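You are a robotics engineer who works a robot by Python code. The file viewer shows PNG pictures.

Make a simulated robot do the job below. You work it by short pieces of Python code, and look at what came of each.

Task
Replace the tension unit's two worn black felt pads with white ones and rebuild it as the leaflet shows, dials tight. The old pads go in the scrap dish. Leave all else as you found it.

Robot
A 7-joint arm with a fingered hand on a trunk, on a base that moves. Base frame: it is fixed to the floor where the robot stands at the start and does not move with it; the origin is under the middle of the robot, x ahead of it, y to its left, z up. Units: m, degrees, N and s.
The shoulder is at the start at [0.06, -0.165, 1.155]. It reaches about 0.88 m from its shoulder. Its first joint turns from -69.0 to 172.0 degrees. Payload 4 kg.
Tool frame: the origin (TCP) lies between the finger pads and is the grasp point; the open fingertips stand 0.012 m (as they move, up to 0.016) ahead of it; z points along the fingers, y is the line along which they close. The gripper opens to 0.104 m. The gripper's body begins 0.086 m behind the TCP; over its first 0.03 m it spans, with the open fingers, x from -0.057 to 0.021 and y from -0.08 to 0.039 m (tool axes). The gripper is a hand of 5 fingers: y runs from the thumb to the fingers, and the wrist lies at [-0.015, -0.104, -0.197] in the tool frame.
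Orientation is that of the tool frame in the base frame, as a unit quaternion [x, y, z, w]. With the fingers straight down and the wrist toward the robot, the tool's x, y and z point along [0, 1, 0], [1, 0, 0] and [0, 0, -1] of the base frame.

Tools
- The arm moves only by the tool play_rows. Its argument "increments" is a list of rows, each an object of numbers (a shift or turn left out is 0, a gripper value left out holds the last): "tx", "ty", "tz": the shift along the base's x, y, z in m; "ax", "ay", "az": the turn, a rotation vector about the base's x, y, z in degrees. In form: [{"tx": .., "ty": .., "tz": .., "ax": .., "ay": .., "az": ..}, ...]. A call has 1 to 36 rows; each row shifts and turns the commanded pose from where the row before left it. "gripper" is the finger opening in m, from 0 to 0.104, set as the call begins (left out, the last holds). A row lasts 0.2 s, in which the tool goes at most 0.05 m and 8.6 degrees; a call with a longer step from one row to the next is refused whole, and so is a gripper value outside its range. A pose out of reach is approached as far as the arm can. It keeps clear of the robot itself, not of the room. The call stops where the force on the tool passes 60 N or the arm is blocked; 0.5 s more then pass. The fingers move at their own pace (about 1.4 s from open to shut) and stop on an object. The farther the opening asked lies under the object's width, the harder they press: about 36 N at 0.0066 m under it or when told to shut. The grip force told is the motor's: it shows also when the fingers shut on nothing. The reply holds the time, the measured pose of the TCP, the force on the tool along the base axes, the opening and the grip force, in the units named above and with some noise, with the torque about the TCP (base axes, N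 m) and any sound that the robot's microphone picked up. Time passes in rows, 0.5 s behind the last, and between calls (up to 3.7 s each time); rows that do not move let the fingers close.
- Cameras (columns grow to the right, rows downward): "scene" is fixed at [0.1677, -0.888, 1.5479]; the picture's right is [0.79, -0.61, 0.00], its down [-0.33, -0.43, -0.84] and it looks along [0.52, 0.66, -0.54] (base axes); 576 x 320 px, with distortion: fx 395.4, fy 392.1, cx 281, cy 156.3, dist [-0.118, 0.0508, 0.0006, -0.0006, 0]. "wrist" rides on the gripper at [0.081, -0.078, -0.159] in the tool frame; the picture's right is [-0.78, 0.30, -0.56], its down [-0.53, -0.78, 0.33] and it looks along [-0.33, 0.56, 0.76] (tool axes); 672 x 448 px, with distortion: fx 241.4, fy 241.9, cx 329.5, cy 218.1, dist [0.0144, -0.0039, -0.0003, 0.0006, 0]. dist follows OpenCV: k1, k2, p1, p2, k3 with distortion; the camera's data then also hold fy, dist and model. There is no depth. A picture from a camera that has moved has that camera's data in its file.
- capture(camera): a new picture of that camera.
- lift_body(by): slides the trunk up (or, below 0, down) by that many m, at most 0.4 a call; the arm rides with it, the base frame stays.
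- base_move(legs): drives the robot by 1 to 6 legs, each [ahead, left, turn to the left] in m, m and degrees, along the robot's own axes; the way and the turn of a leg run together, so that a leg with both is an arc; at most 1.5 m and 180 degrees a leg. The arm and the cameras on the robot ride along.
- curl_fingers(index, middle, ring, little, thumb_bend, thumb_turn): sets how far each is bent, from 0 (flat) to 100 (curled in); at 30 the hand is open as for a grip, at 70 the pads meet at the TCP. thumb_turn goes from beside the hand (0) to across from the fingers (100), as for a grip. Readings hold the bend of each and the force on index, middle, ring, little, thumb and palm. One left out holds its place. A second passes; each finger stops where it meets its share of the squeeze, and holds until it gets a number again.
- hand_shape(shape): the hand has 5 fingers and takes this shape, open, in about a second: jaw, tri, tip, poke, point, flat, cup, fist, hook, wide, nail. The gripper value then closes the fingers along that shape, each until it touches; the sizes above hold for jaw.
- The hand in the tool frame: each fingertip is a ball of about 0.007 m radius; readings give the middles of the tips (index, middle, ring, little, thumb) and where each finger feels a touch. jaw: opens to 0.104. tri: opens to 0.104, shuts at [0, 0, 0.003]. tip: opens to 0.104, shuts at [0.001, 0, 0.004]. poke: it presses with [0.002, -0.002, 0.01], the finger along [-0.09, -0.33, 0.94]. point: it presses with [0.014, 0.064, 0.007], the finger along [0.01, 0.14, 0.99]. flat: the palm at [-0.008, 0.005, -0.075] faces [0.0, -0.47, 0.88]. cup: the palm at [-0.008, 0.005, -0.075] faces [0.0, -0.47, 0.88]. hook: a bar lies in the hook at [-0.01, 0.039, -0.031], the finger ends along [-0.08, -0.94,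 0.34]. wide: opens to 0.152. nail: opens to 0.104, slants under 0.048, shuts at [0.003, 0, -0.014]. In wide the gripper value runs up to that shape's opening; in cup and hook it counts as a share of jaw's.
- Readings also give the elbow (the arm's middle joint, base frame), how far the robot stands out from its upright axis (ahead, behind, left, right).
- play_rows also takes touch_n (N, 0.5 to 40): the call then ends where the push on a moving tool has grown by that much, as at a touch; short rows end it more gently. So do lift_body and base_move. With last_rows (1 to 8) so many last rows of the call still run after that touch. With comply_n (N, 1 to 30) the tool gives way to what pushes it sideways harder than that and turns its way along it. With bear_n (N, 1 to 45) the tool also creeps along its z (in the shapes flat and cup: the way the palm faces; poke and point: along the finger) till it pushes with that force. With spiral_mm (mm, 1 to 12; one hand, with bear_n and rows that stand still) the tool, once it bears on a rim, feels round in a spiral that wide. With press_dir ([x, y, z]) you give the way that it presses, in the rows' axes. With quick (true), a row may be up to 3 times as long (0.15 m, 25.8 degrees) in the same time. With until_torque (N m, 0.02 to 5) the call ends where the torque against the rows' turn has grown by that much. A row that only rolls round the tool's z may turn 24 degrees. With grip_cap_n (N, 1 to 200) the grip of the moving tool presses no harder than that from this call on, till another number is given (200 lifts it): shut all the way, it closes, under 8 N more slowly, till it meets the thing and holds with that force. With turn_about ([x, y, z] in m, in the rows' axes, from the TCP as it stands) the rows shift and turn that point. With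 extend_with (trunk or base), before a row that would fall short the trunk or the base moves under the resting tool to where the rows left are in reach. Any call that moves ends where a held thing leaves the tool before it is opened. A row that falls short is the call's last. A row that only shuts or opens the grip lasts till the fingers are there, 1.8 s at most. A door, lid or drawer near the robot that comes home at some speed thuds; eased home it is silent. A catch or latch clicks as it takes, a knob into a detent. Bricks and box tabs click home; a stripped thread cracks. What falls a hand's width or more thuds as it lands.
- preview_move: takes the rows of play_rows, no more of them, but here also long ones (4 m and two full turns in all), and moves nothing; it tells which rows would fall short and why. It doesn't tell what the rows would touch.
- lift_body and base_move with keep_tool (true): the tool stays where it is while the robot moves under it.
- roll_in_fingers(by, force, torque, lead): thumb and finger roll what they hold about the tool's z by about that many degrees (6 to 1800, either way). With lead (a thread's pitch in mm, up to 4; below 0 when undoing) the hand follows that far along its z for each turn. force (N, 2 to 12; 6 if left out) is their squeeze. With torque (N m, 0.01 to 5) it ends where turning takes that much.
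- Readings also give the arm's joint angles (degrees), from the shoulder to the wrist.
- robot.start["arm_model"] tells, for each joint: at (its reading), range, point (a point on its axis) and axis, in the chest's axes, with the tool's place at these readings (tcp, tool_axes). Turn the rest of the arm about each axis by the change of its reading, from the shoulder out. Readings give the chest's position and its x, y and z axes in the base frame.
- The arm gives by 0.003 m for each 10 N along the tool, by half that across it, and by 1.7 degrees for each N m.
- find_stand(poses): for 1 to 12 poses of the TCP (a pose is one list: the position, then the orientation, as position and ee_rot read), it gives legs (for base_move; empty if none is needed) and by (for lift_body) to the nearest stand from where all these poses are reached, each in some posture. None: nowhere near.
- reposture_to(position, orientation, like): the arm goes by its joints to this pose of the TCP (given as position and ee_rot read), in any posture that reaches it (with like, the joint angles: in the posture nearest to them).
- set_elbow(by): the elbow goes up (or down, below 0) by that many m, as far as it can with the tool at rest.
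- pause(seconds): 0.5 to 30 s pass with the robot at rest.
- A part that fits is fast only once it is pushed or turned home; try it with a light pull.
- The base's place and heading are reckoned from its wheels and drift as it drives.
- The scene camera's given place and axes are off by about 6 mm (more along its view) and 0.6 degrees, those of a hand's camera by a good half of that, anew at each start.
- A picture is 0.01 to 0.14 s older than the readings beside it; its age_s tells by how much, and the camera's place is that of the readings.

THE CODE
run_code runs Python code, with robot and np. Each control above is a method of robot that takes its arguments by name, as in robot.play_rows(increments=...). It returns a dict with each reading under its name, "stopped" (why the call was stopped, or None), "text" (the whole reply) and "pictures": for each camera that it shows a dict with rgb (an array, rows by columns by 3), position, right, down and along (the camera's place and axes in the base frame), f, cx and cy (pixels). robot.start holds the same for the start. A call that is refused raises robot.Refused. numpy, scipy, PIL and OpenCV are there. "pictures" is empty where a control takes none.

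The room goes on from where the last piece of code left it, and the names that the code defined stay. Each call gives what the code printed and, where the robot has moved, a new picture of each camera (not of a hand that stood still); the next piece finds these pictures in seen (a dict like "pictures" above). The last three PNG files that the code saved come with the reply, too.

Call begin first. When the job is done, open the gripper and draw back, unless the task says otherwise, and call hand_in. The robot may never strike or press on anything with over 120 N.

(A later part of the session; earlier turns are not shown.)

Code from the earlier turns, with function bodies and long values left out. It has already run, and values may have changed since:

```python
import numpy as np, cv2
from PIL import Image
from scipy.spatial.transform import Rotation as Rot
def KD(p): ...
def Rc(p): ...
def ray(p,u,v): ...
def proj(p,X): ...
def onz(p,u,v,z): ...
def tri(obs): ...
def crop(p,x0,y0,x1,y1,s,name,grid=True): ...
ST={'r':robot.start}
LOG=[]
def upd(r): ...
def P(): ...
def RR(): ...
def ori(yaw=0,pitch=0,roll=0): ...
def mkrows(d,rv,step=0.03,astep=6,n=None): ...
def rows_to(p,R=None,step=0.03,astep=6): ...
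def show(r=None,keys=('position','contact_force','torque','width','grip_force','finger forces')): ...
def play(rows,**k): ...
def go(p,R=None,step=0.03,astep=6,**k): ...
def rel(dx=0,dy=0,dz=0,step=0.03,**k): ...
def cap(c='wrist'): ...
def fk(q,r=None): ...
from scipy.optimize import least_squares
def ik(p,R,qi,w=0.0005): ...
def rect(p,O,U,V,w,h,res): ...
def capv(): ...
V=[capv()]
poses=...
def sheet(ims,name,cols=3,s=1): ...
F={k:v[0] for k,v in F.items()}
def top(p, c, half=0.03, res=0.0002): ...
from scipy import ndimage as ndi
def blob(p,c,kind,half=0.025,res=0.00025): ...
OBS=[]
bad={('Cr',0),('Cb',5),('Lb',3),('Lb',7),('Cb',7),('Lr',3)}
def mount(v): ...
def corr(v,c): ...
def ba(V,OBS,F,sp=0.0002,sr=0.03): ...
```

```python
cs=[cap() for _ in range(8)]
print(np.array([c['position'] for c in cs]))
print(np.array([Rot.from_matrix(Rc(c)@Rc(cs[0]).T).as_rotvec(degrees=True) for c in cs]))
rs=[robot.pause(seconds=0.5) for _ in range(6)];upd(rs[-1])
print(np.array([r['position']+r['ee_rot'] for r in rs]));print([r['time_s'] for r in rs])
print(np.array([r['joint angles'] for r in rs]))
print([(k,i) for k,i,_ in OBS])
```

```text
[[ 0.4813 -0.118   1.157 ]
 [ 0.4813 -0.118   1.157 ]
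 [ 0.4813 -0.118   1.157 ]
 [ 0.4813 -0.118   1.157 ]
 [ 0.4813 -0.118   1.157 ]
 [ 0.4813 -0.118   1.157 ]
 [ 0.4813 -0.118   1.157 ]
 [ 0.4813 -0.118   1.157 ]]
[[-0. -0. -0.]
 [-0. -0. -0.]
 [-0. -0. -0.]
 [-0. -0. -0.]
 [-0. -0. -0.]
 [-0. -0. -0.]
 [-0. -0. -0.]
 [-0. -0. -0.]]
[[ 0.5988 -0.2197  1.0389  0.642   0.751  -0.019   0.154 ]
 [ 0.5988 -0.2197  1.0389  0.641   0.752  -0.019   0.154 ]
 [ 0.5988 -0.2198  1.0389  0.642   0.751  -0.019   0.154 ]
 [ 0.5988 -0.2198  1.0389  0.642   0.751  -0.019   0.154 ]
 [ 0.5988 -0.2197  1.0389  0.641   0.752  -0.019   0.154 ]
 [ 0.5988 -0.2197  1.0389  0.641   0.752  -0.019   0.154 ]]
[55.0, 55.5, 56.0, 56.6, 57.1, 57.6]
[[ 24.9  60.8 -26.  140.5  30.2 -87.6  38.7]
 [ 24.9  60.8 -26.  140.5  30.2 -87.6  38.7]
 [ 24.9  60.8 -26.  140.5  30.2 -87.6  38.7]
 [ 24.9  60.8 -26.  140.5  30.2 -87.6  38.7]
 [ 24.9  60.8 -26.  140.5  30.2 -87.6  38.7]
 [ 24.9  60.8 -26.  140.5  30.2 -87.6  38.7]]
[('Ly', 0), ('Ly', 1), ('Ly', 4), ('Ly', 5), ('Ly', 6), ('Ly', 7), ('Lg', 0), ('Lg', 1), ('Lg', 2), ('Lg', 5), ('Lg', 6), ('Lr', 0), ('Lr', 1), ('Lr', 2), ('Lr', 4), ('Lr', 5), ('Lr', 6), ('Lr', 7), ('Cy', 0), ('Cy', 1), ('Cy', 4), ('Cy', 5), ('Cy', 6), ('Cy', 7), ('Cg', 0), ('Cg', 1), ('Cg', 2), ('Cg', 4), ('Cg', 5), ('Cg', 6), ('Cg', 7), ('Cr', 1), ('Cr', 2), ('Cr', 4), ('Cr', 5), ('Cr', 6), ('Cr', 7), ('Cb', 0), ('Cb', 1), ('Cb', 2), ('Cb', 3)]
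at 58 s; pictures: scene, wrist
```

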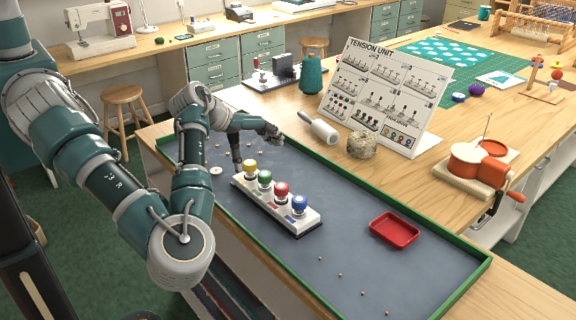

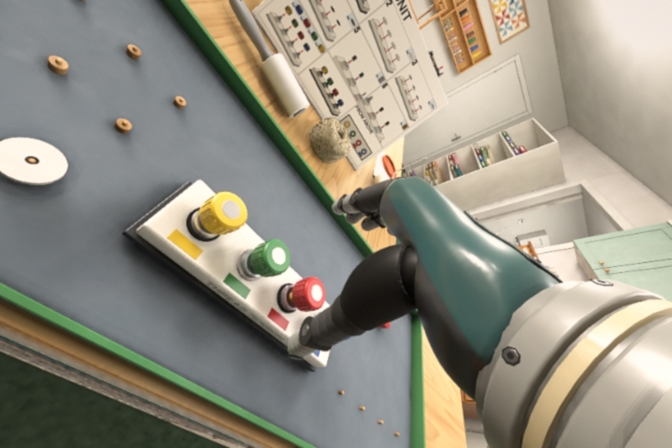

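```python
F.pop('Lb',None)
print('A: camera data');CAL,F2=ba(V,OBS,F,0.0006,0.1)
M=np.mean([mount(v)[0] for v in V],0);MR=Rot.from_matrix([mount(v)[1] for v in V]).mean().as_matrix();print(M)
def fromtcp(v):
    w=dict(v);Rt=Rc(v)@MR.T;w['position']=v['tcp']+Rt@M;return w
print('B: tcp');CALb,F2b=ba([fromtcp(v) for v in V],OBS,F,0.0006,0.1)
for v in V: print((fromtcp(v)['position']-v['position'])*1000)
```

```text
A: camera data
rms px 0.07891386475295091 c [-1.8447 -1.2248 -0.1475] [-0.219   0.2008  0.0957] sd [1.4611 1.3455 1.327 ] [0.222  0.1886 0.2528]
[[-0.25 -0.02 -0.56 -0.03 -0.04  0.01]
 [-0.62 -0.1   0.2   0.03 -0.04 -0.05]
 [ 0.11  0.15  0.06 -0.02  0.02  0.02]
 [ 0.05 -0.12  0.08  0.02  0.01  0.  ]
 [ 0.02  0.03 -0.15  0.01  0.    0.01]
 [ 0.92 -0.35  0.46  0.05  0.08 -0.02]
 [-0.36  0.25 -0.22 -0.03 -0.04  0.03]
 [ 0.28  0.1   0.07 -0.04  0.02  0.01]]
Ly [ 0.598  -0.1485  0.9188] [0.9016 1.0336 1.9671]
Lg [ 0.5999 -0.2142  0.9179] [0.7421 0.7853 2.1938]
Lr [ 0.6017 -0.2803  0.918 ] [0.6892 0.6437 2.129 ]
Cy [ 0.6259 -0.1478  0.9678] [0.9106 1.0801 1.7999]
Cg [ 0.6276 -0.2138  0.9676] [0.7507 0.8292 1.8633]
Cr [ 0.6295 -0.2798  0.9674] [0.7608 0.6676 1.9731]
Cb [ 0.6321 -0.3469  0.9652] [0.8205 1.0233 2.6264]
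[ 0.0818 -0.0779 -0.1589]
B: tcp
rms px 0.08405199962985326 c [-1.141  -0.9443 -1.7188] [ 0.0421  0.0694 -0.1955] sd [1.4552 1.3458 1.3883] [0.212  0.1867 0.2612]
[[ 0.09  0.18  0.2  -0.02  0.02  0.  ]
 [ 0.05 -0.21  0.41  0.05  0.02 -0.06]
 [-0.42  0.28 -0.69 -0.05 -0.05  0.03]
 [ 0.18 -0.2   0.15  0.03  0.02 -0.  ]
 [ 0.16  0.09 -0.22 -0.    0.02 -0.02]
 [ 0.04  0.36  0.   -0.02 -0.   -0.05]
 [-0.59  0.08 -0.01 -0.   -0.05  0.04]
 [ 0.24 -1.11 -0.04  0.03  0.02  0.04]]
Ly [ 0.5968 -0.148   0.9188] [0.918  1.021  1.9599]
Lg [ 0.5992 -0.2141  0.9179] [0.7505 0.786  2.2001]
Lr [ 0.6015 -0.2806  0.918 ] [0.6779 0.6591 2.1366]
Cy [ 0.6249 -0.1471  0.968 ] [0.9206 1.0438 1.7986]
Cg [ 0.6271 -0.2136  0.9677] [0.741  0.8069 1.8639]
Cr [ 0.6295 -0.2799  0.9674] [0.7302 0.6674 1.9744]
Cb [ 0.6322 -0.3469  0.9663] [0.7884 1.0492 2.7345]
[-0.8486  1.3228  0.6569]
[-0.5612  0.3051 -0.4065]
[ 0.7977 -1.6306  0.0782]
[ 0.554  -0.3147 -0.4069]
[-0.336   0.1664  0.0521]
[1.514  0.3403 0.6625]
[-0.5456 -0.022   0.4271]
[-1.3986 -1.29   -0.7061]
at 58 s; pictures: none, as the robot has not moved
```

```python
def avgv(v):
    w=dict(v);w['position']=(fromtcp(v)['position']+v['position'])/2;return w
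CAL,F2=ba([avgv(v) for v in V],OBS,F,0.0004,0.05)
def C(v): return corr(avgv(v),CAL)
def side(p,c,w=0.06,z0=0.905,z1=0.98,res=0.00015,name=None):
    d=np.array(c[:2])-p['position'][:2];d/=np.linalg.norm(d);U=np.array([d[1],-d[0],0])
    O=np.array([c[0],c[1],z1])-U*w/2
    im=rect(p,O,U,np.array([0,0,-1.]),w,z1-z0,res).copy()
    for z in np.arange(np.ceil(z0*200)/200,z1,0.005):
        y=int((z1-z)/res);cv2.line(im,(0,y),(10,y),(255,255,0),1);cv2.putText(im,'%d'%round(z*1000),(12,y+4),0,.35,(255,0,255),1)
    for x in np.arange(-0.02,0.0201,0.005):
        X=int((w/2+x)/res);cv2.line(im,(X,0),(X,12 if abs(x)>1e-6 else 24),(255,0,255),1)
    return im
for p,R in [([0.66,-0.30,1.03],ori(0,55)),([0.68,-0.30,1.03],ori(20,60)),([0.66,-0.22,1.02],ori(-20,50,-30)),([0.66,-0.16,1.03],ori(-60,50,0))]:
    q,e,el=ik(np.array(p),R,np.array(ST['r']['joint angles']));print(np.round(q),e,el,np.array(p)+R.apply(M),fk(q)[2][5])
```

```text
rms px 0.09380780361744372 c [-1.4904 -1.5728 -1.2854] [-0.1264  0.1495 -0.1172] sd [1.1238 1.1239 0.9619] [0.1732 0.1521 0.2082]
[[-0.13  0.11 -0.13 -0.01 -0.01  0.  ]
 [-0.17 -0.09  0.19  0.02 -0.   -0.02]
 [-0.15  0.25 -0.26 -0.02 -0.01  0.  ]
 [ 0.14 -0.19  0.13  0.01  0.01 -0.  ]
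 [ 0.05  0.05 -0.12 -0.    0.   -0.  ]
 [ 0.6   0.03  0.24  0.    0.03 -0.01]
 [-0.53  0.11 -0.13 -0.01 -0.02  0.02]
 [ 0.23 -0.36  0.06  0.01  0.01  0.01]]
Ly [ 0.5973 -0.1481  0.9188] [0.653  0.7466 1.3478]
Lg [ 0.5995 -0.2141  0.918 ] [0.5569 0.5701 1.6569]
Lr [ 0.6016 -0.2804  0.9181] [0.5193 0.456  1.5029]
Cy [ 0.6254 -0.1472  0.968 ] [0.6741 0.7805 1.2508]
Cg [ 0.6274 -0.2136  0.9677] [0.571  0.5922 1.3035]
Cr [ 0.6296 -0.2799  0.9675] [0.6005 0.4759 1.3994]
Cb [ 0.6322 -0.3469  0.9661] [0.6155 0.8366 2.1173]
[-17.  24.  18. 125.  27. -20.   3.] 3.236869281526271e-05 [ 0.1346 -0.3104  0.9555] [ 0.4852 -0.2182  1.0573] [ 0.4385 -0.3151  1.0576]
[-18.  50.   9. 109. -10.  12.  61.] 1.2661434827246529e-05 [ 0.1572 -0.4276  1.0448] [ 0.4861 -0.2835  1.0419] [ 0.4756 -0.3904  1.0382]
[  4.  10. -24. 120. -71. -75.  42.] 2.500472712216701e-05 [ 0.244  -0.2122  0.92  ] [ 0.5947 -0.0363  1.0224] [ 0.4978 -0.0699  1.0547]
[ 13.  -4. -29. 108. -85. -93.  59.] 6.759354018074771e-05 [ 0.2953 -0.127   0.9287] [0.645  0.0297 1.0724] [0.5379 0.0215 1.0768]
at 58 s; pictures: none, as the robot has not moved
```

```python
POST={'y':F2['Cy'][:2].copy(),'r':F2['Cr'][:2].copy(),'g':F2['Cg'][:2].copy(),'b':F2['Cb'][:2].copy()}
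sheet([side(C(V[7]),POST[k],res=0.00012) for k in 'ygr']+[side(C(V[6]),POST[k],res=0.00012) for k in 'ygr'],'v.png')
crop(V[7],0,30,340,330,4.5,'w.png')
```

```text
at 58 s; pictures: v.png, w.png
```

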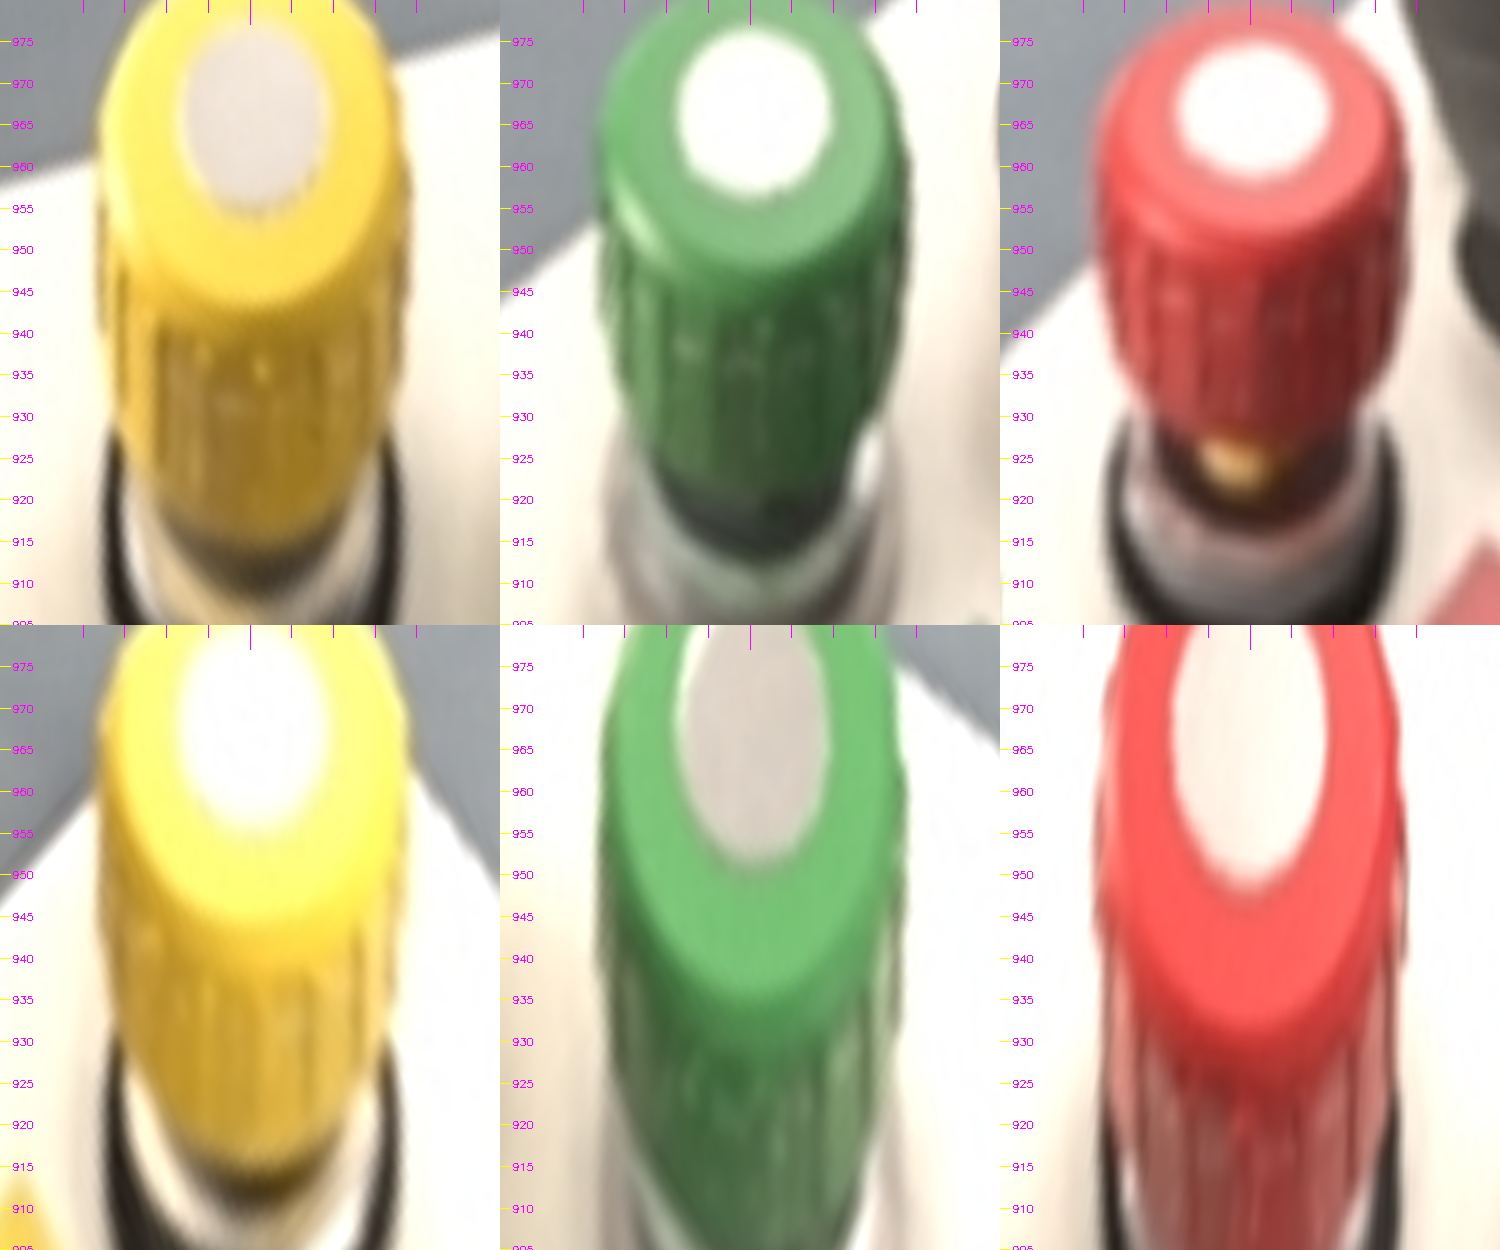

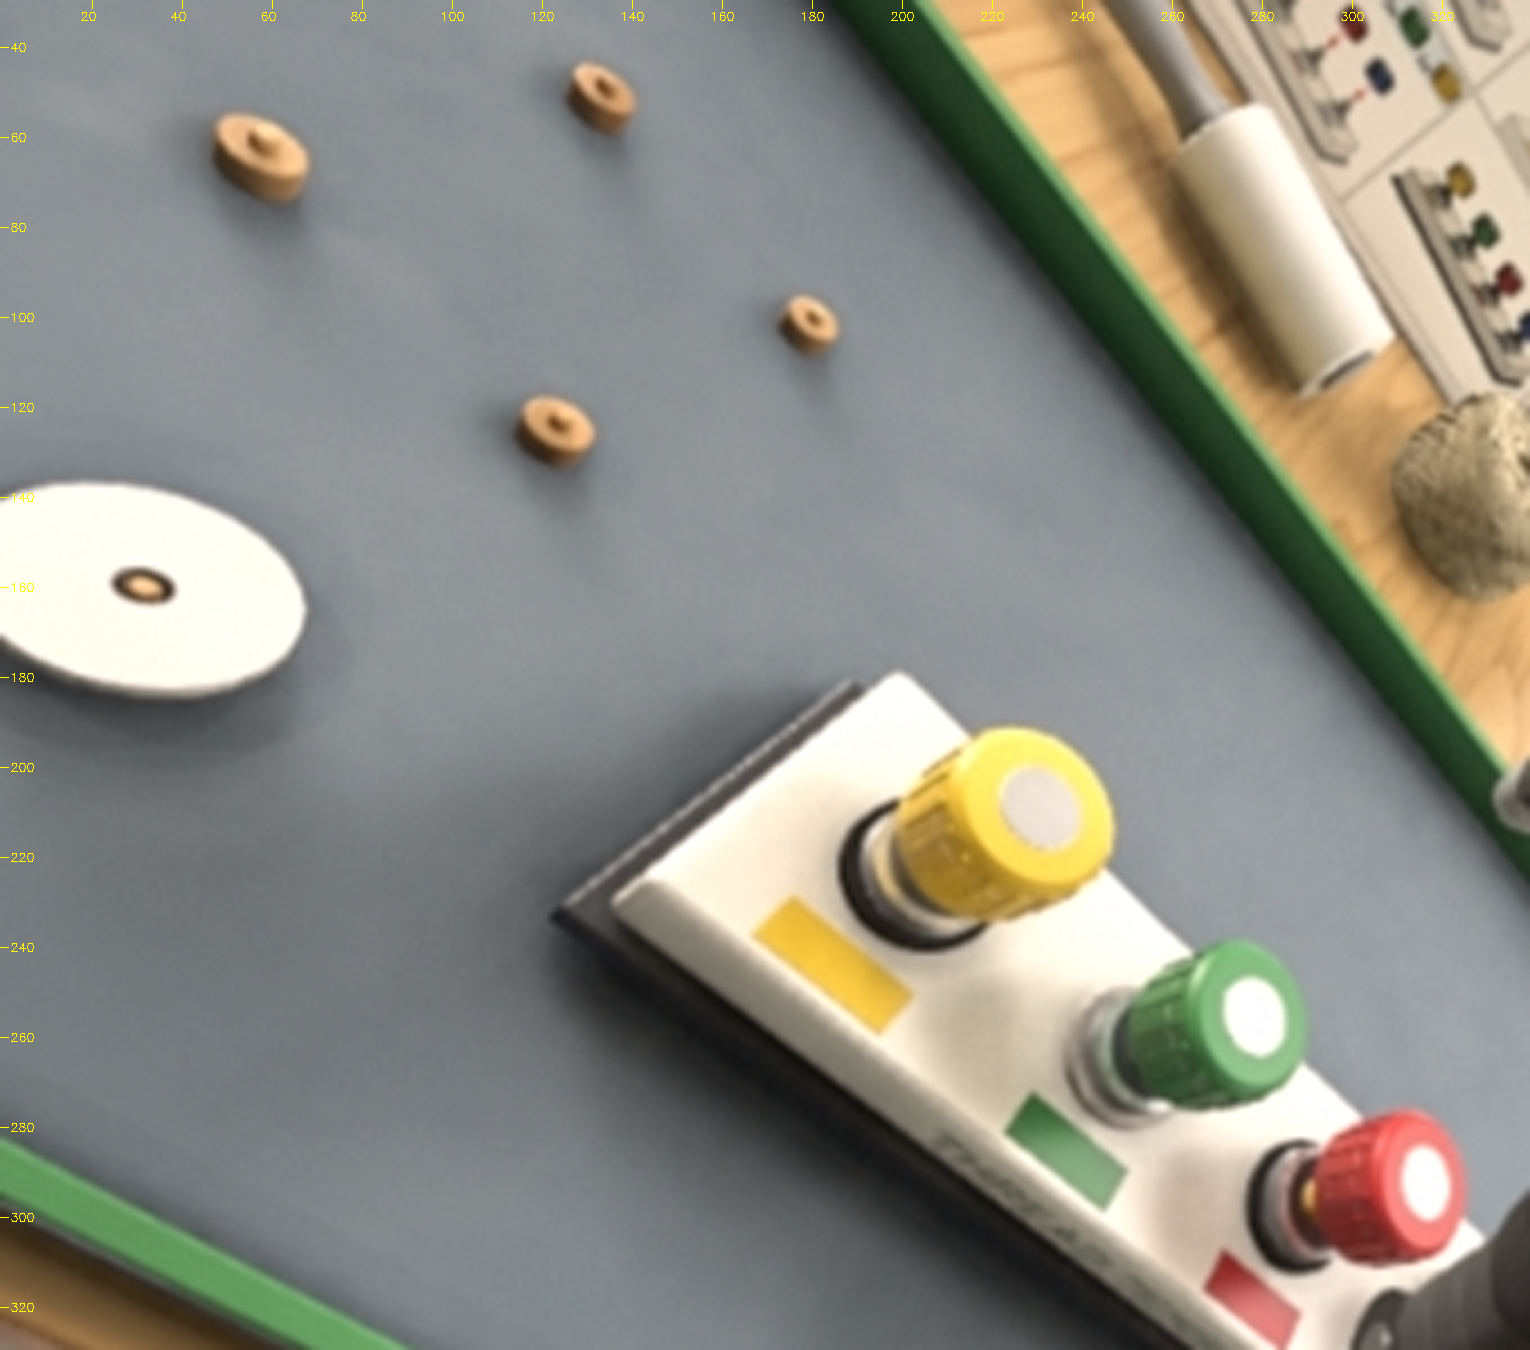

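```python
go([0.68,-0.10,1.06],ori(20,0));show(keys=('position','joint angles','elbow'))
ims=[];HS={}
Z=[dict(tx=0)]
for sh in ('tip','nail'):
    r=upd(robot.hand_shape(shape=sh))
    for g in (0.06,0.046,0.036,0.014):
        r=play(Z*4,gripper=g);print(sh,g,r['width'],r['bend'],r['fingertips'])
        v=capv();HS[sh,g]=(v,r);w=C(v);im=v['rgb'].copy()
        Rt=Rc(v)@MR.T;T=avgv(v)['position']-Rt@M
        for t in r['fingertips']:
            u=proj(w,T+Rt@np.array(t))[0];cv2.circle(im,(int(u[0]*16),int(u[1]*16)),16,(255,0,0),-1,shift=4)
        ims.append(crop(im,260,190,420,350,2.5,None))
sheet(ims,'v.png',cols=4)
```

```text
t 59.0 ypr [20.  -0.1 -0.3] {'position': [0.6797, -0.0996, 1.0602], 'joint angles': [47.6, 36.3, -33.9, 116.7, 45.9, -95.0, 28.5], 'elbow': [0.4209, -0.3564, 1.0756]}  
tip 0.06 0.0593 [47.0, 93.0, 95.0, 96.0, 48.0, 100.0] [[-0.0004, 0.0374, 0.0035], [-0.0089, -0.0038, -0.0474], [-0.0254, -0.007, -0.0551], [-0.0356, -0.0078, -0.0614], [0.0003, -0.0374, 0.0028]]
tip 0.046 0.0437 [52.0, 93.0, 95.0, 96.0, 52.0, 100.0] [[-0.0008, 0.0284, 0.0045], [-0.0089, -0.0038, -0.0474], [-0.0254, -0.007, -0.0551], [-0.0372, -0.0081, -0.062], [0.0003, -0.0311, 0.0028]]
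tip 0.036 0.0348 [56.0, 93.0, 95.0, 96.0, 57.0, 100.0] [[0.0007, 0.0237, 0.0035], [-0.0089, -0.0038, -0.0474], [-0.0254, -0.007, -0.0551], [-0.0355, -0.0076, -0.0624], [-0.0001, -0.0264, 0.0029]]
tip 0.014 0.0139 [64.0, 93.0, 95.0, 96.0, 65.0, 100.0] [[0.0011, 0.0138, 0.0032], [-0.0089, -0.0038, -0.0474], [-0.0254, -0.007, -0.0551], [-0.0371, -0.0088, -0.0629], [-0.0002, -0.0153, 0.0033]]
nail 0.06 0.0597 [51.0, 93.0, 95.0, 96.0, 38.0, 100.0] [[-0.0002, 0.0369, -0.0067], [-0.0089, -0.0038, -0.0474], [-0.0254, -0.007, -0.0551], [-0.0371, -0.0088, -0.0629], [0.0002, -0.0384, -0.0062]]
nail 0.046 0.0449 [61.0, 93.0, 95.0, 96.0, 40.0, 100.0] [[0.0011, 0.0301, -0.0141], [-0.0089, -0.0038, -0.0474], [-0.0254, -0.007, -0.0551], [-0.0364, -0.0082, -0.0619], [0.0008, -0.0301, -0.0149]]
nail 0.036 0.036 [67.0, 93.0, 95.0, 96.0, 47.0, 100.0] [[0.0027, 0.025, -0.0135], [-0.0089, -0.0038, -0.0474], [-0.0254, -0.007, -0.0551], [-0.0372, -0.0074, -0.0618], [0.0022, -0.0259, -0.0147]]
nail 0.014 0.0148 [73.0, 93.0, 95.0, 96.0, 50.0, 100.0] [[0.0025, 0.0155, -0.0146], [-0.0089, -0.0038, -0.0474], [-0.0254, -0.007, -0.0551], [-0.0359, -0.0076, -0.0617], [0.0023, -0.0151, -0.0155]]
at 74 s; pictures: scene, wrist, v.png
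```

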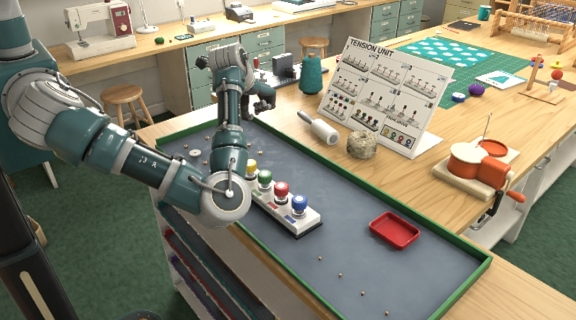

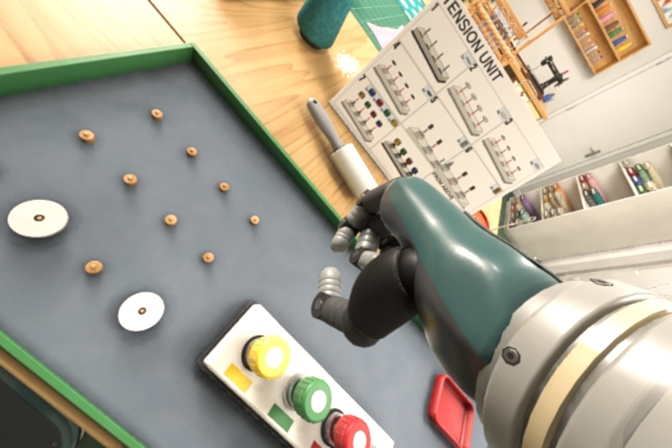

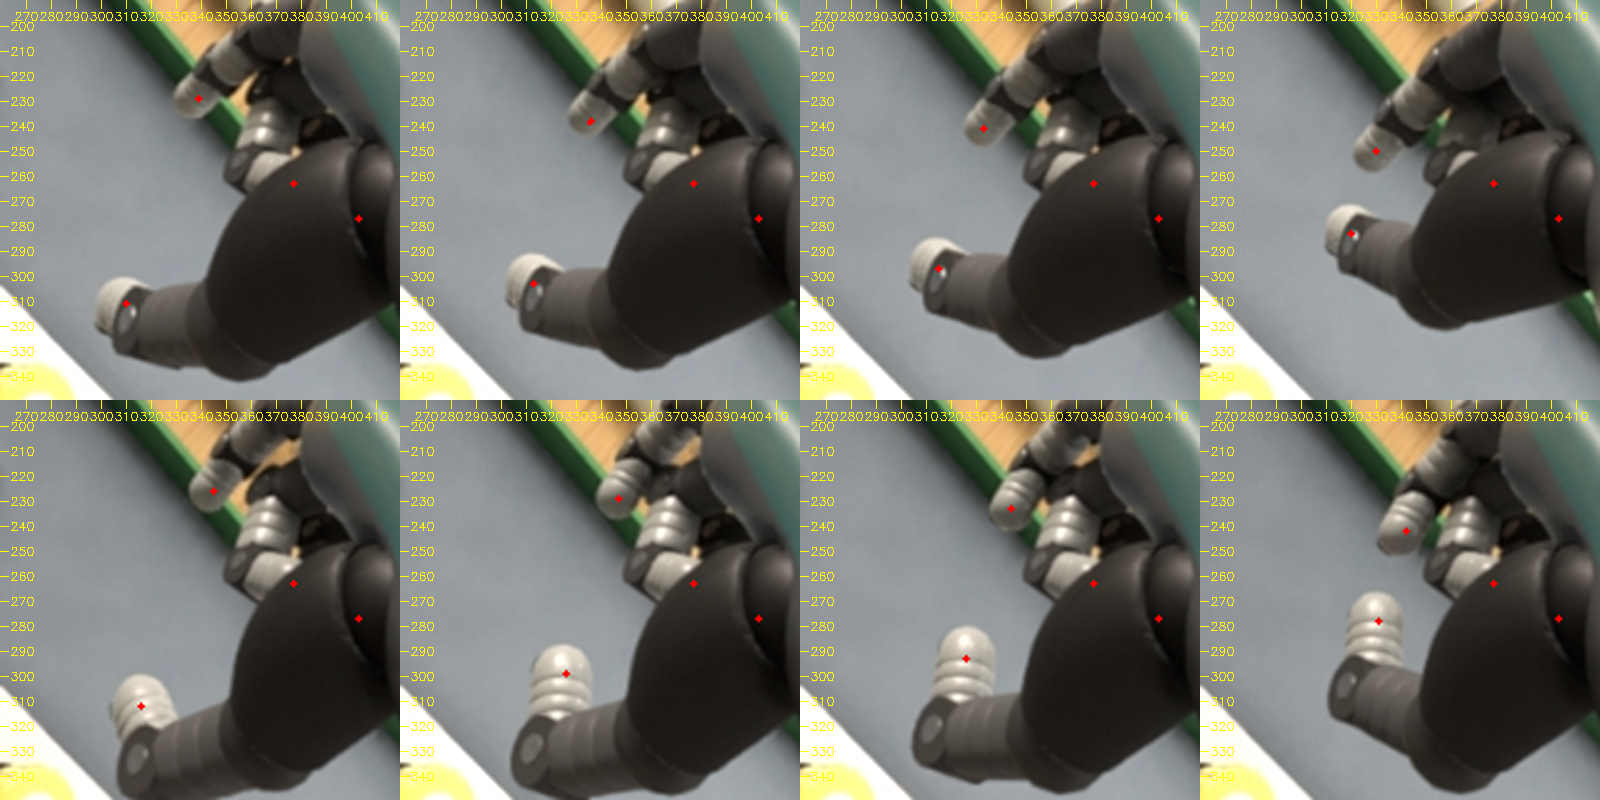

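```python
V.append(HS['nail',0.014][0])
r=upd(robot.set_elbow(by=0.08));print(r['joint angles'],r['elbow'])
upd(robot.hand_shape(shape='tip'));play(Z*3,gripper=0.055)
for p,R in [([0.68,-0.07,0.98],ori(20,0)),([0.72,-0.06,0.98],ori(55,5)),([0.70,-0.02,0.99],ori(0,0))]:
    t=robot.preview_move(increments=rows_to(p,R))['text']
    if not t.startswith('every'): print('skip',p,t[:150]);continue
    go(p,R);upd(robot.pause(seconds=0.5));show(keys=('position','joint angles','elbow'));V.append(capv())
sheet([v['rgb'] for v in V[8:]],'v.png',cols=2)
```

```text
[62.9, 48.0, -55.9, 116.8, 54.7, -81.4, 39.8] [0.4223, -0.4036, 1.1588]
t 79.4 ypr [19.8 -0.  -0.3] {'position': [0.6796, -0.0697, 0.9838], 'joint angles': [55.9, 44.0, -61.6, 114.5, 43.7, -75.1, 43.4], 'elbow': [0.4201, -0.3835, 1.1201]}  
t 81.4 ypr [55.3 -5.1  0. ] {'position': [0.7216, -0.0605, 0.9783], 'joint angles': [58.1, 43.6, -60.6, 97.1, 75.3, -56.7, -10.6], 'elbow': [0.4282, -0.3871, 1.1286]}  
t 84.4 ypr [0.2 0.  0. ] {'position': [0.6981, -0.0212, 0.9903], 'joint angles': [59.5, 30.5, -64.6, 109.4, 32.8, -91.3, 64.8], 'elbow': [0.4704, -0.3213, 1.1092]}
at 84 s; pictures: scene, wrist, v.png
```

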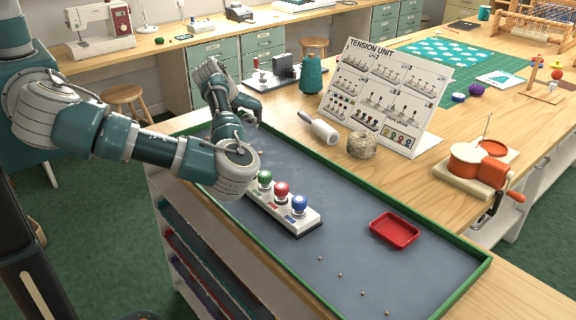

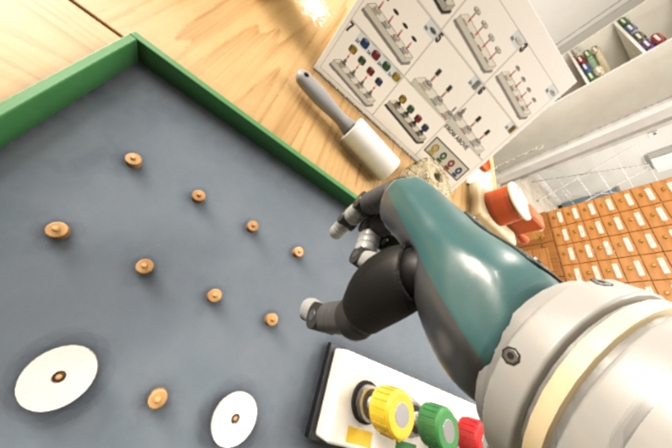

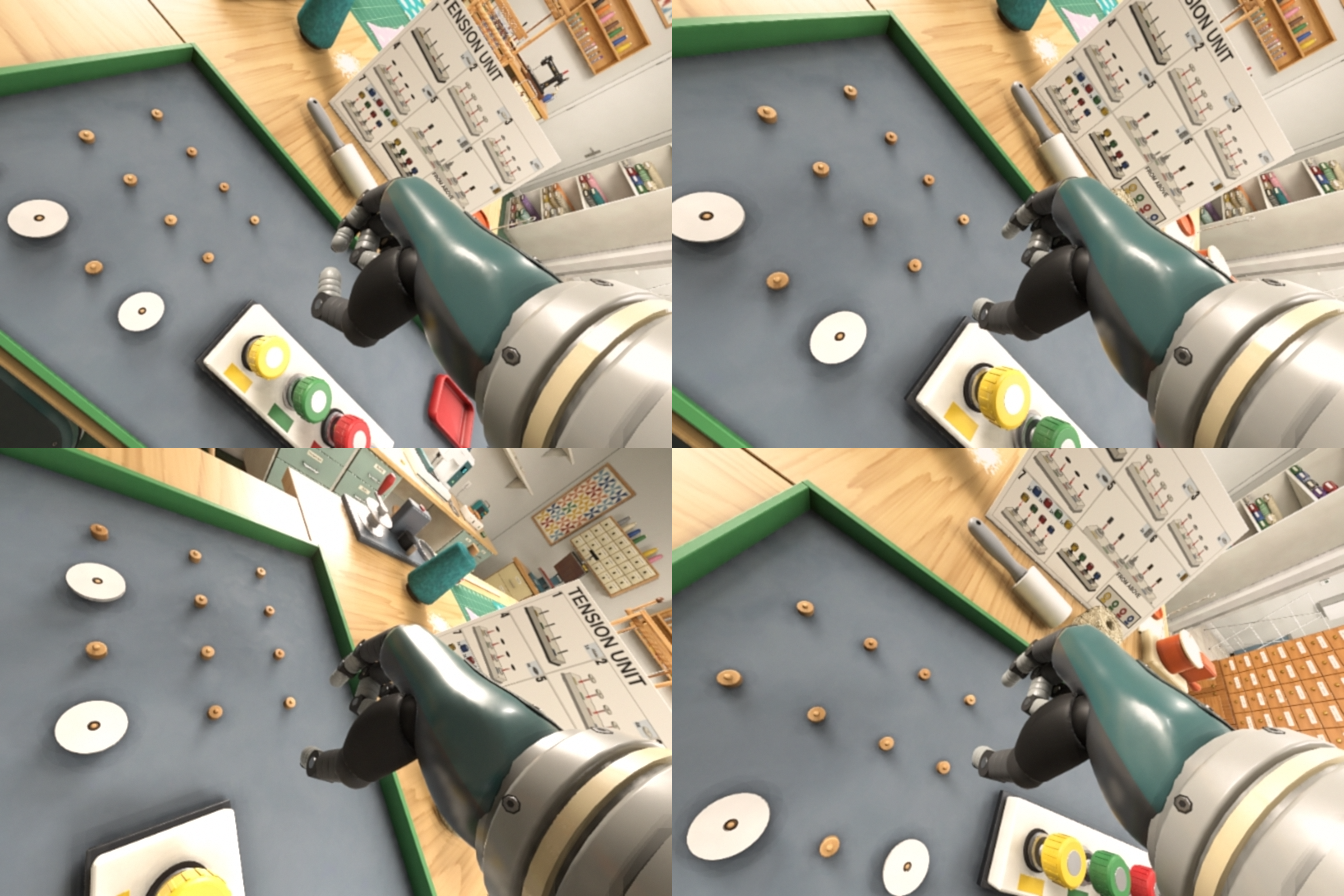

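```python
G={}
G['W1']=tri([(C(V[8]),141.5,311),(C(V[9]),839-672,336.5),(C(V[10]),93.5,725.5-448),(C(V[11]),235.5,418.5)])
G['W2']=tri([(C(V[8]),38.5,217.5),(C(V[9]),707.5-672,215.5),(C(V[10]),97,580.5-448),(C(V[11]),58.5,376.5)])
G['a1']=tri([(C(V[8]),93.5,267),(C(V[9]),778-672,280),(C(V[10]),96.5,648-448),(C(V[11]),157.5,398)])
G['b0']=tri([(C(V[8]),208.5,257.5),(C(V[9]),915-672,265),(C(V[10]),216,711-448),(C(V[11]),271.5,319)])
G['b1']=tri([(C(V[8]),171,219),(C(V[9]),870.5-672,218.5),(C(V[10]),208,651-448),(C(V[11]),214.5,295)])
G['b2']=tri([(C(V[8]),130,179),(C(V[9]),821-672,168),(C(V[10]),201.5,600-448),(C(V[11]),145,265.5)])
G['c0']=tri([(C(V[8]),255,219),(C(V[9]),964.5-672,219),(C(V[10]),290.5,702-448),(C(V[11]),298,251.5)])
G['c1']=tri([(C(V[8]),224.5,186),(C(V[9]),929-672,179),(C(V[10]),280,653-448),(C(V[11]),253,225.5)])
for k in G: print(k,G[k])
G={k:v[0] for k,v in G.items()}
def cross(im):
    im=im.copy();h,w=im.shape[:2]
    for a,b in (((w//2,0),(w//2,10)),((w//2,h-10),(w//2,h)),((0,h//2),(10,h//2)),((w-10,h//2),(w,h//2))): cv2.line(im,a,b,(255,0,0),1)
    cv2.circle(im,(w//2,h//2),1,(255,0,0),-1);return im
sheet([cross(top(C(v),G[k],0.022 if k[0]=='W' else 0.011,0.00022 if k[0]=='W' else 0.00011)) for v in (V[5],V[7],V[8],V[9],V[10],V[11]) for k in G],'v.png',cols=len(G))
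```

```text
W1 (array([ 0.5802, -0.033 ,  0.899 ]), [0.0005, 0.0003, 0.0005, 0.0002])
W2 (array([0.5765, 0.0903, 0.8997]), [0.0006, 0.0004, 0.0002, 0.0001])
a1 (array([0.5786, 0.0289, 0.8947]), [0.0005, 0.0002, 0.0005, 0.0001])
b0 (array([ 0.6603, -0.0301,  0.8943]), [0.0006, 0.0, 0.0009, 0.0006])
b1 (array([0.6582, 0.0314, 0.8955]), [0.0, 0.0001, 0.0004, 0.0005])
b2 (array([0.6563, 0.093 , 0.8946]), [0.0006, 0.0004, 0.0007, 0.0003])
c0 (array([ 0.7398, -0.0274,  0.8949]), [0.0005, 0.0005, 0.0003, 0.0011])
c1 (array([0.7377, 0.034 , 0.8957]), [0.0001, 0.0005, 0.0006, 0.0005])
at 84 s; pictures: v.png
```

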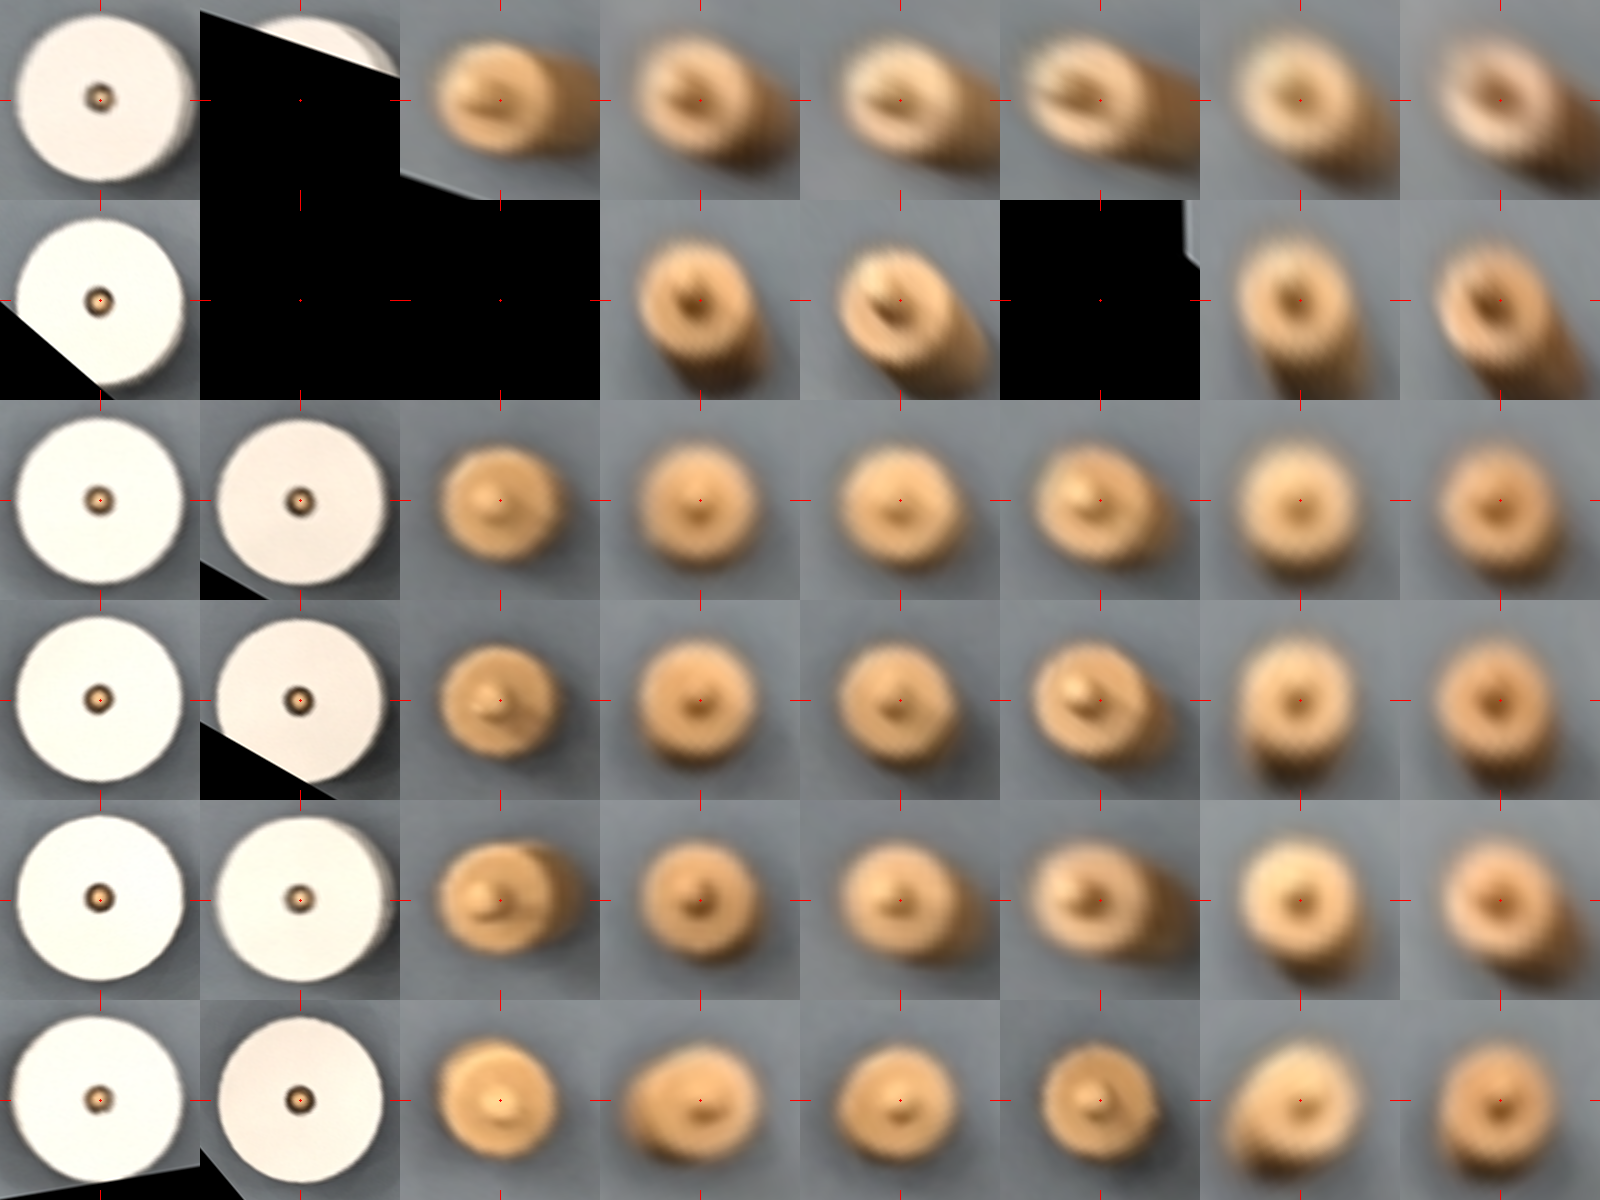

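```python
def Rtool(v): return Rc(v)@MR.T
def Ttool(v): return avgv(v)['position']-Rtool(v)@M
def fine(p,R=None,tol=0.0003,it=3,**k):
    for i in range(it):
        d=np.array(p)-P();rv=np.zeros(3) if R is None else (R*RR().inv()).as_rotvec(degrees=True)
        if np.linalg.norm(d)<tol and np.linalg.norm(rv)<0.3: break
        if np.linalg.norm(rv)<0.25: rv*=0
        r=play(mkrows(d,rv,0.01,3)+Z,**k)
        if r['stopped']: break
    return ST['r']
def goto(p,R=None,step=0.03,**k):
    r=play(rows_to(p,R,step)+Z,**k)
    if r['stopped']: return r
    return fine(p,R)
def full(): print(ST['r']['text'])
RY=ori(20,0)
go([0.68,-0.08,1.02],RY)
goto([*POST['y'],0.995],RY);show(keys=('position','joint angles','elbow','fingertips'))
v=capv();print(Ttool(v),P());V.append(v)
b=blob(C(v),F2['Cy'],'C');print(b, onz(C(v),*b[0],0.968) if b else None)
crop(v,230,190,400,370,6,'w.png')
```

```text
t 88.7 ypr [20.1  0.1  0.1] {'position': [0.6269, -0.1472, 0.9948], 'joint angles': [50.4, 61.3, -56.0, 126.0, 50.8, -70.0, 40.7], 'elbow': [0.3496, -0.4554, 1.1496], 'fingertips': [[0.0001, 0.0346, 0.0041], [-0.0089, -0.0038, -0.0474], [-0.0251, -0.0068, -0.0559], [-0.036, -0.0085, -0.0607], [0.0007, -0.035, 0.0032]]}  
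[ 0.627  -0.1468  0.9945] [ 0.6269 -0.1472  0.9948]
(array([310.8429, 273.4033]), np.float64(240.31250000000003)) [ 0.6247 -0.1482  0.968 ]
at 89 s; pictures: scene, wrist, w.png
```

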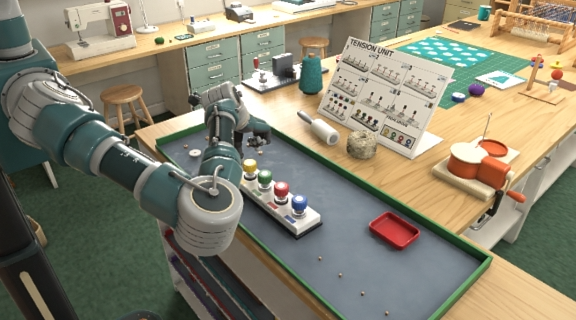

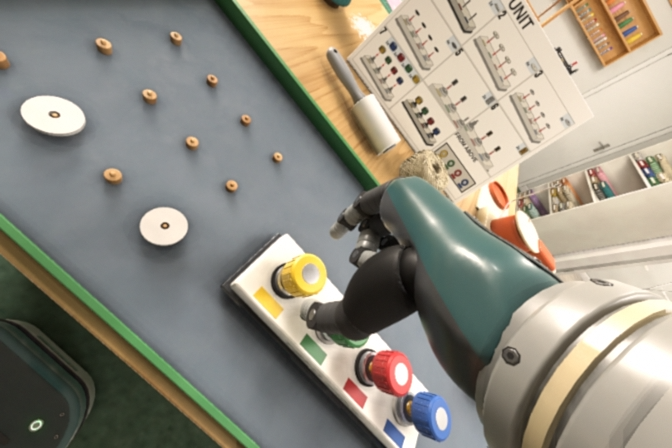

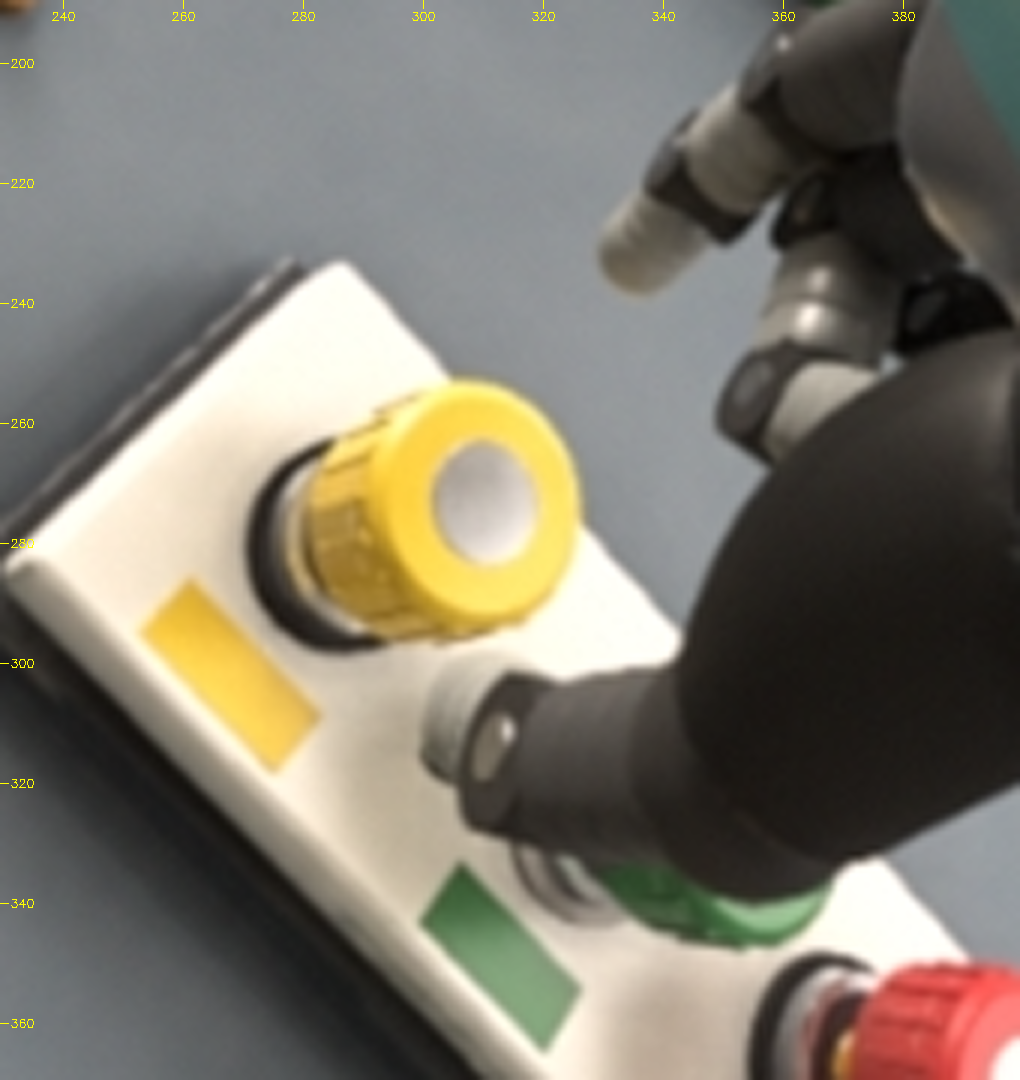

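```python
for l in LOG[-5:]: print(l['position'],l['ee_rot'])
for d in (-0.001,-0.001,-0.001,0,0,0.001,0.001,0.001,0.001,-0.001,-0.001):
    r=play([dict(tx=d)]+Z);v=capv();b=blob(C(v),F2['Cy'],'C')
    print(d,P(),Ttool(v),'cap in cam px',b[0],onz(C(v),*b[0],0.968)[:2],r['time_s'])
```

```text
[0.6798, -0.0792, 1.0196] [0.576, 0.818, 0.001, 0.0]
[0.6268, -0.1473, 0.9944] [0.573, 0.82, 0.001, 0.0]
[0.6256, -0.1469, 0.9938] [0.573, 0.82, 0.001, 0.0]
[0.624, -0.1491, 0.9956] [0.573, 0.82, 0.001, 0.0]
[0.6269, -0.1472, 0.9948] [0.573, 0.82, 0.0, -0.001]
-0.001 [ 0.6246 -0.1462  0.9944] [ 0.6246 -0.1465  0.9935] cap in cam px [312.5923 271.486 ] [ 0.6243 -0.1478] 89.3
-0.001 [ 0.6229 -0.1463  0.9953] [ 0.6238 -0.1466  0.9951] cap in cam px [313.0007 270.6849] [ 0.6252 -0.1481] 89.9
-0.001 [ 0.6237 -0.1455  0.9952] [ 0.6235 -0.1458  0.9951] cap in cam px [313.2544 271.5341] [ 0.6244 -0.148 ] 90.4
0 [ 0.6238 -0.1454  0.9953] [ 0.6235 -0.1458  0.9952] cap in cam px [313.2697 271.7231] [ 0.6244 -0.1481] 90.9
0 [ 0.6238 -0.1454  0.9954] [ 0.6236 -0.1458  0.9952] cap in cam px [313.3732 271.8488] [ 0.6245 -0.1483] 91.4
0.001 [ 0.625  -0.1463  0.9961] [ 0.6244 -0.1467  0.996 ] cap in cam px [312.1729 271.2645] [ 0.6252 -0.1483] 92.2
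0.001 [ 0.626  -0.1468  0.9947] [ 0.6266 -0.1467  0.995 ] cap in cam px [311.3391 272.8812] [ 0.6252 -0.1484] 92.9
0.001 [ 0.6263 -0.1474  0.9946] [ 0.627  -0.1475  0.9947] cap in cam px [310.5766 273.7114] [ 0.6243 -0.149 ] 93.7
0.001 [ 0.628  -0.1476  0.9944] [ 0.6285 -0.1469  0.9938] cap in cam px [310.384  274.4149] [ 0.6249 -0.1484] 94.2
-0.001 [ 0.6282 -0.1454  0.9951] [ 0.6275 -0.1454  0.9951] cap in cam px [310.597 274.251] [ 0.6247 -0.1474] 94.7
-0.001 [ 0.6278 -0.1453  0.9948] [ 0.6274 -0.1461  0.9944] cap in cam px [311.3204 273.968 ] [ 0.6249 -0.1482] 95.2
at 95 s; pictures: scene, wrist
```

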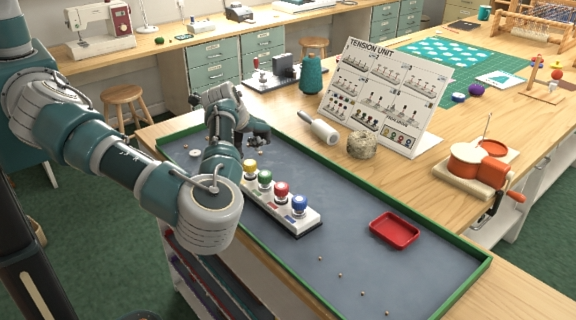

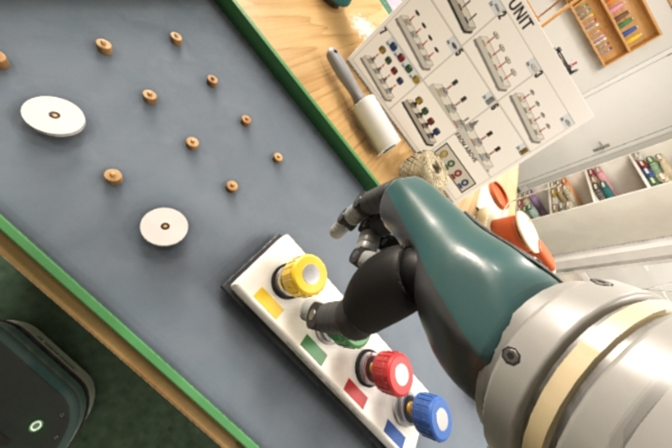

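```python
POST['y']=np.array([0.6249,-0.1480])
def goto(p,R=None,step=0.03,tol=0.0012,**k):
    r=play(rows_to(p,R,step)+Z,**k)
    if r['stopped']: return r
    for i in range(2):
        d=np.array(p)-P()
        if np.linalg.norm(d)<tol: break
        r=play(mkrows(d*0.75,[0,0,0],0.01)+Z)
    return r
goto([*POST['y'],0.98],RY)
r=go([*POST['y'],0.9595],RY,step=0.005,touch_n=5);show()
r=play(Z*8,gripper=0.0,grip_cap_n=8);full()
v=capv();crop(v,250,190,400,350,6,'w.png')
```

```text
t 98.4 ypr [20.1  0.5 -0.1] {'position': [0.6235, -0.1494, 0.9602], 'contact_force': [-0.2, 0.5, 0.4], 'torque': [-0.01, 0.01, 0.01], 'width': 0.0545, 'grip_force': 0.0, 'finger forces': [0.0, 0.1, 0.2, 0.0, 0.0, 0.0]}  
time_s: 101.4
position: [0.6235, -0.1494, 0.96]
ee_rot: [0.573, 0.82, -0.004, -0.002]
contact_force: [0.9, -0.2, 1.0]
mean force: [0.22, -0.03, 0.08]
torque: [0.02, -0.04, 0.03]
width: 0.0329
grip_force: 7.8
shape: tip
bend: [57.0, 100.0, 100.0, 100.0, 58.0, 100.0]
finger forces: [7.9, 0.0, 0.0, 0.0, 7.4, 0.0]
fingertips: [[-0.0005, 0.0222, 0.0039], [-0.0093, -0.0023, -0.0591], [-0.0249, -0.0046, -0.0646], [-0.0369, -0.0057, -0.071], [0.0002, -0.0225, 0.0027]]
touch: [[-0.0008, 0.0191, 0.0045], -, -, -, [-0.0001, -0.018, 0.0024]]
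joint angles: [47.1, 61.5, -58.9, 124.7, 46.3, -65.9, 41.5]
elbow: [0.3427, -0.4517, 1.139]
joints allow a turn about the tool's z of: [120.0, -210.0]
trunk travel left (down, up): [-0.75, 0.16]
robot x, y, heading: [0.1413, -0.0011, 0.9]
stands out: [0.53, 0.24, 0.24, 0.534]
chest position: [0.1426, -0.0045, 1.2555]
chest axes: [[1.0, 0.0087, -0.0021], [-0.0087, 1.0, 0.0031], [0.0022, -0.0031, 1.0]]
at 101 s; pictures: scene, wrist, w.png
```

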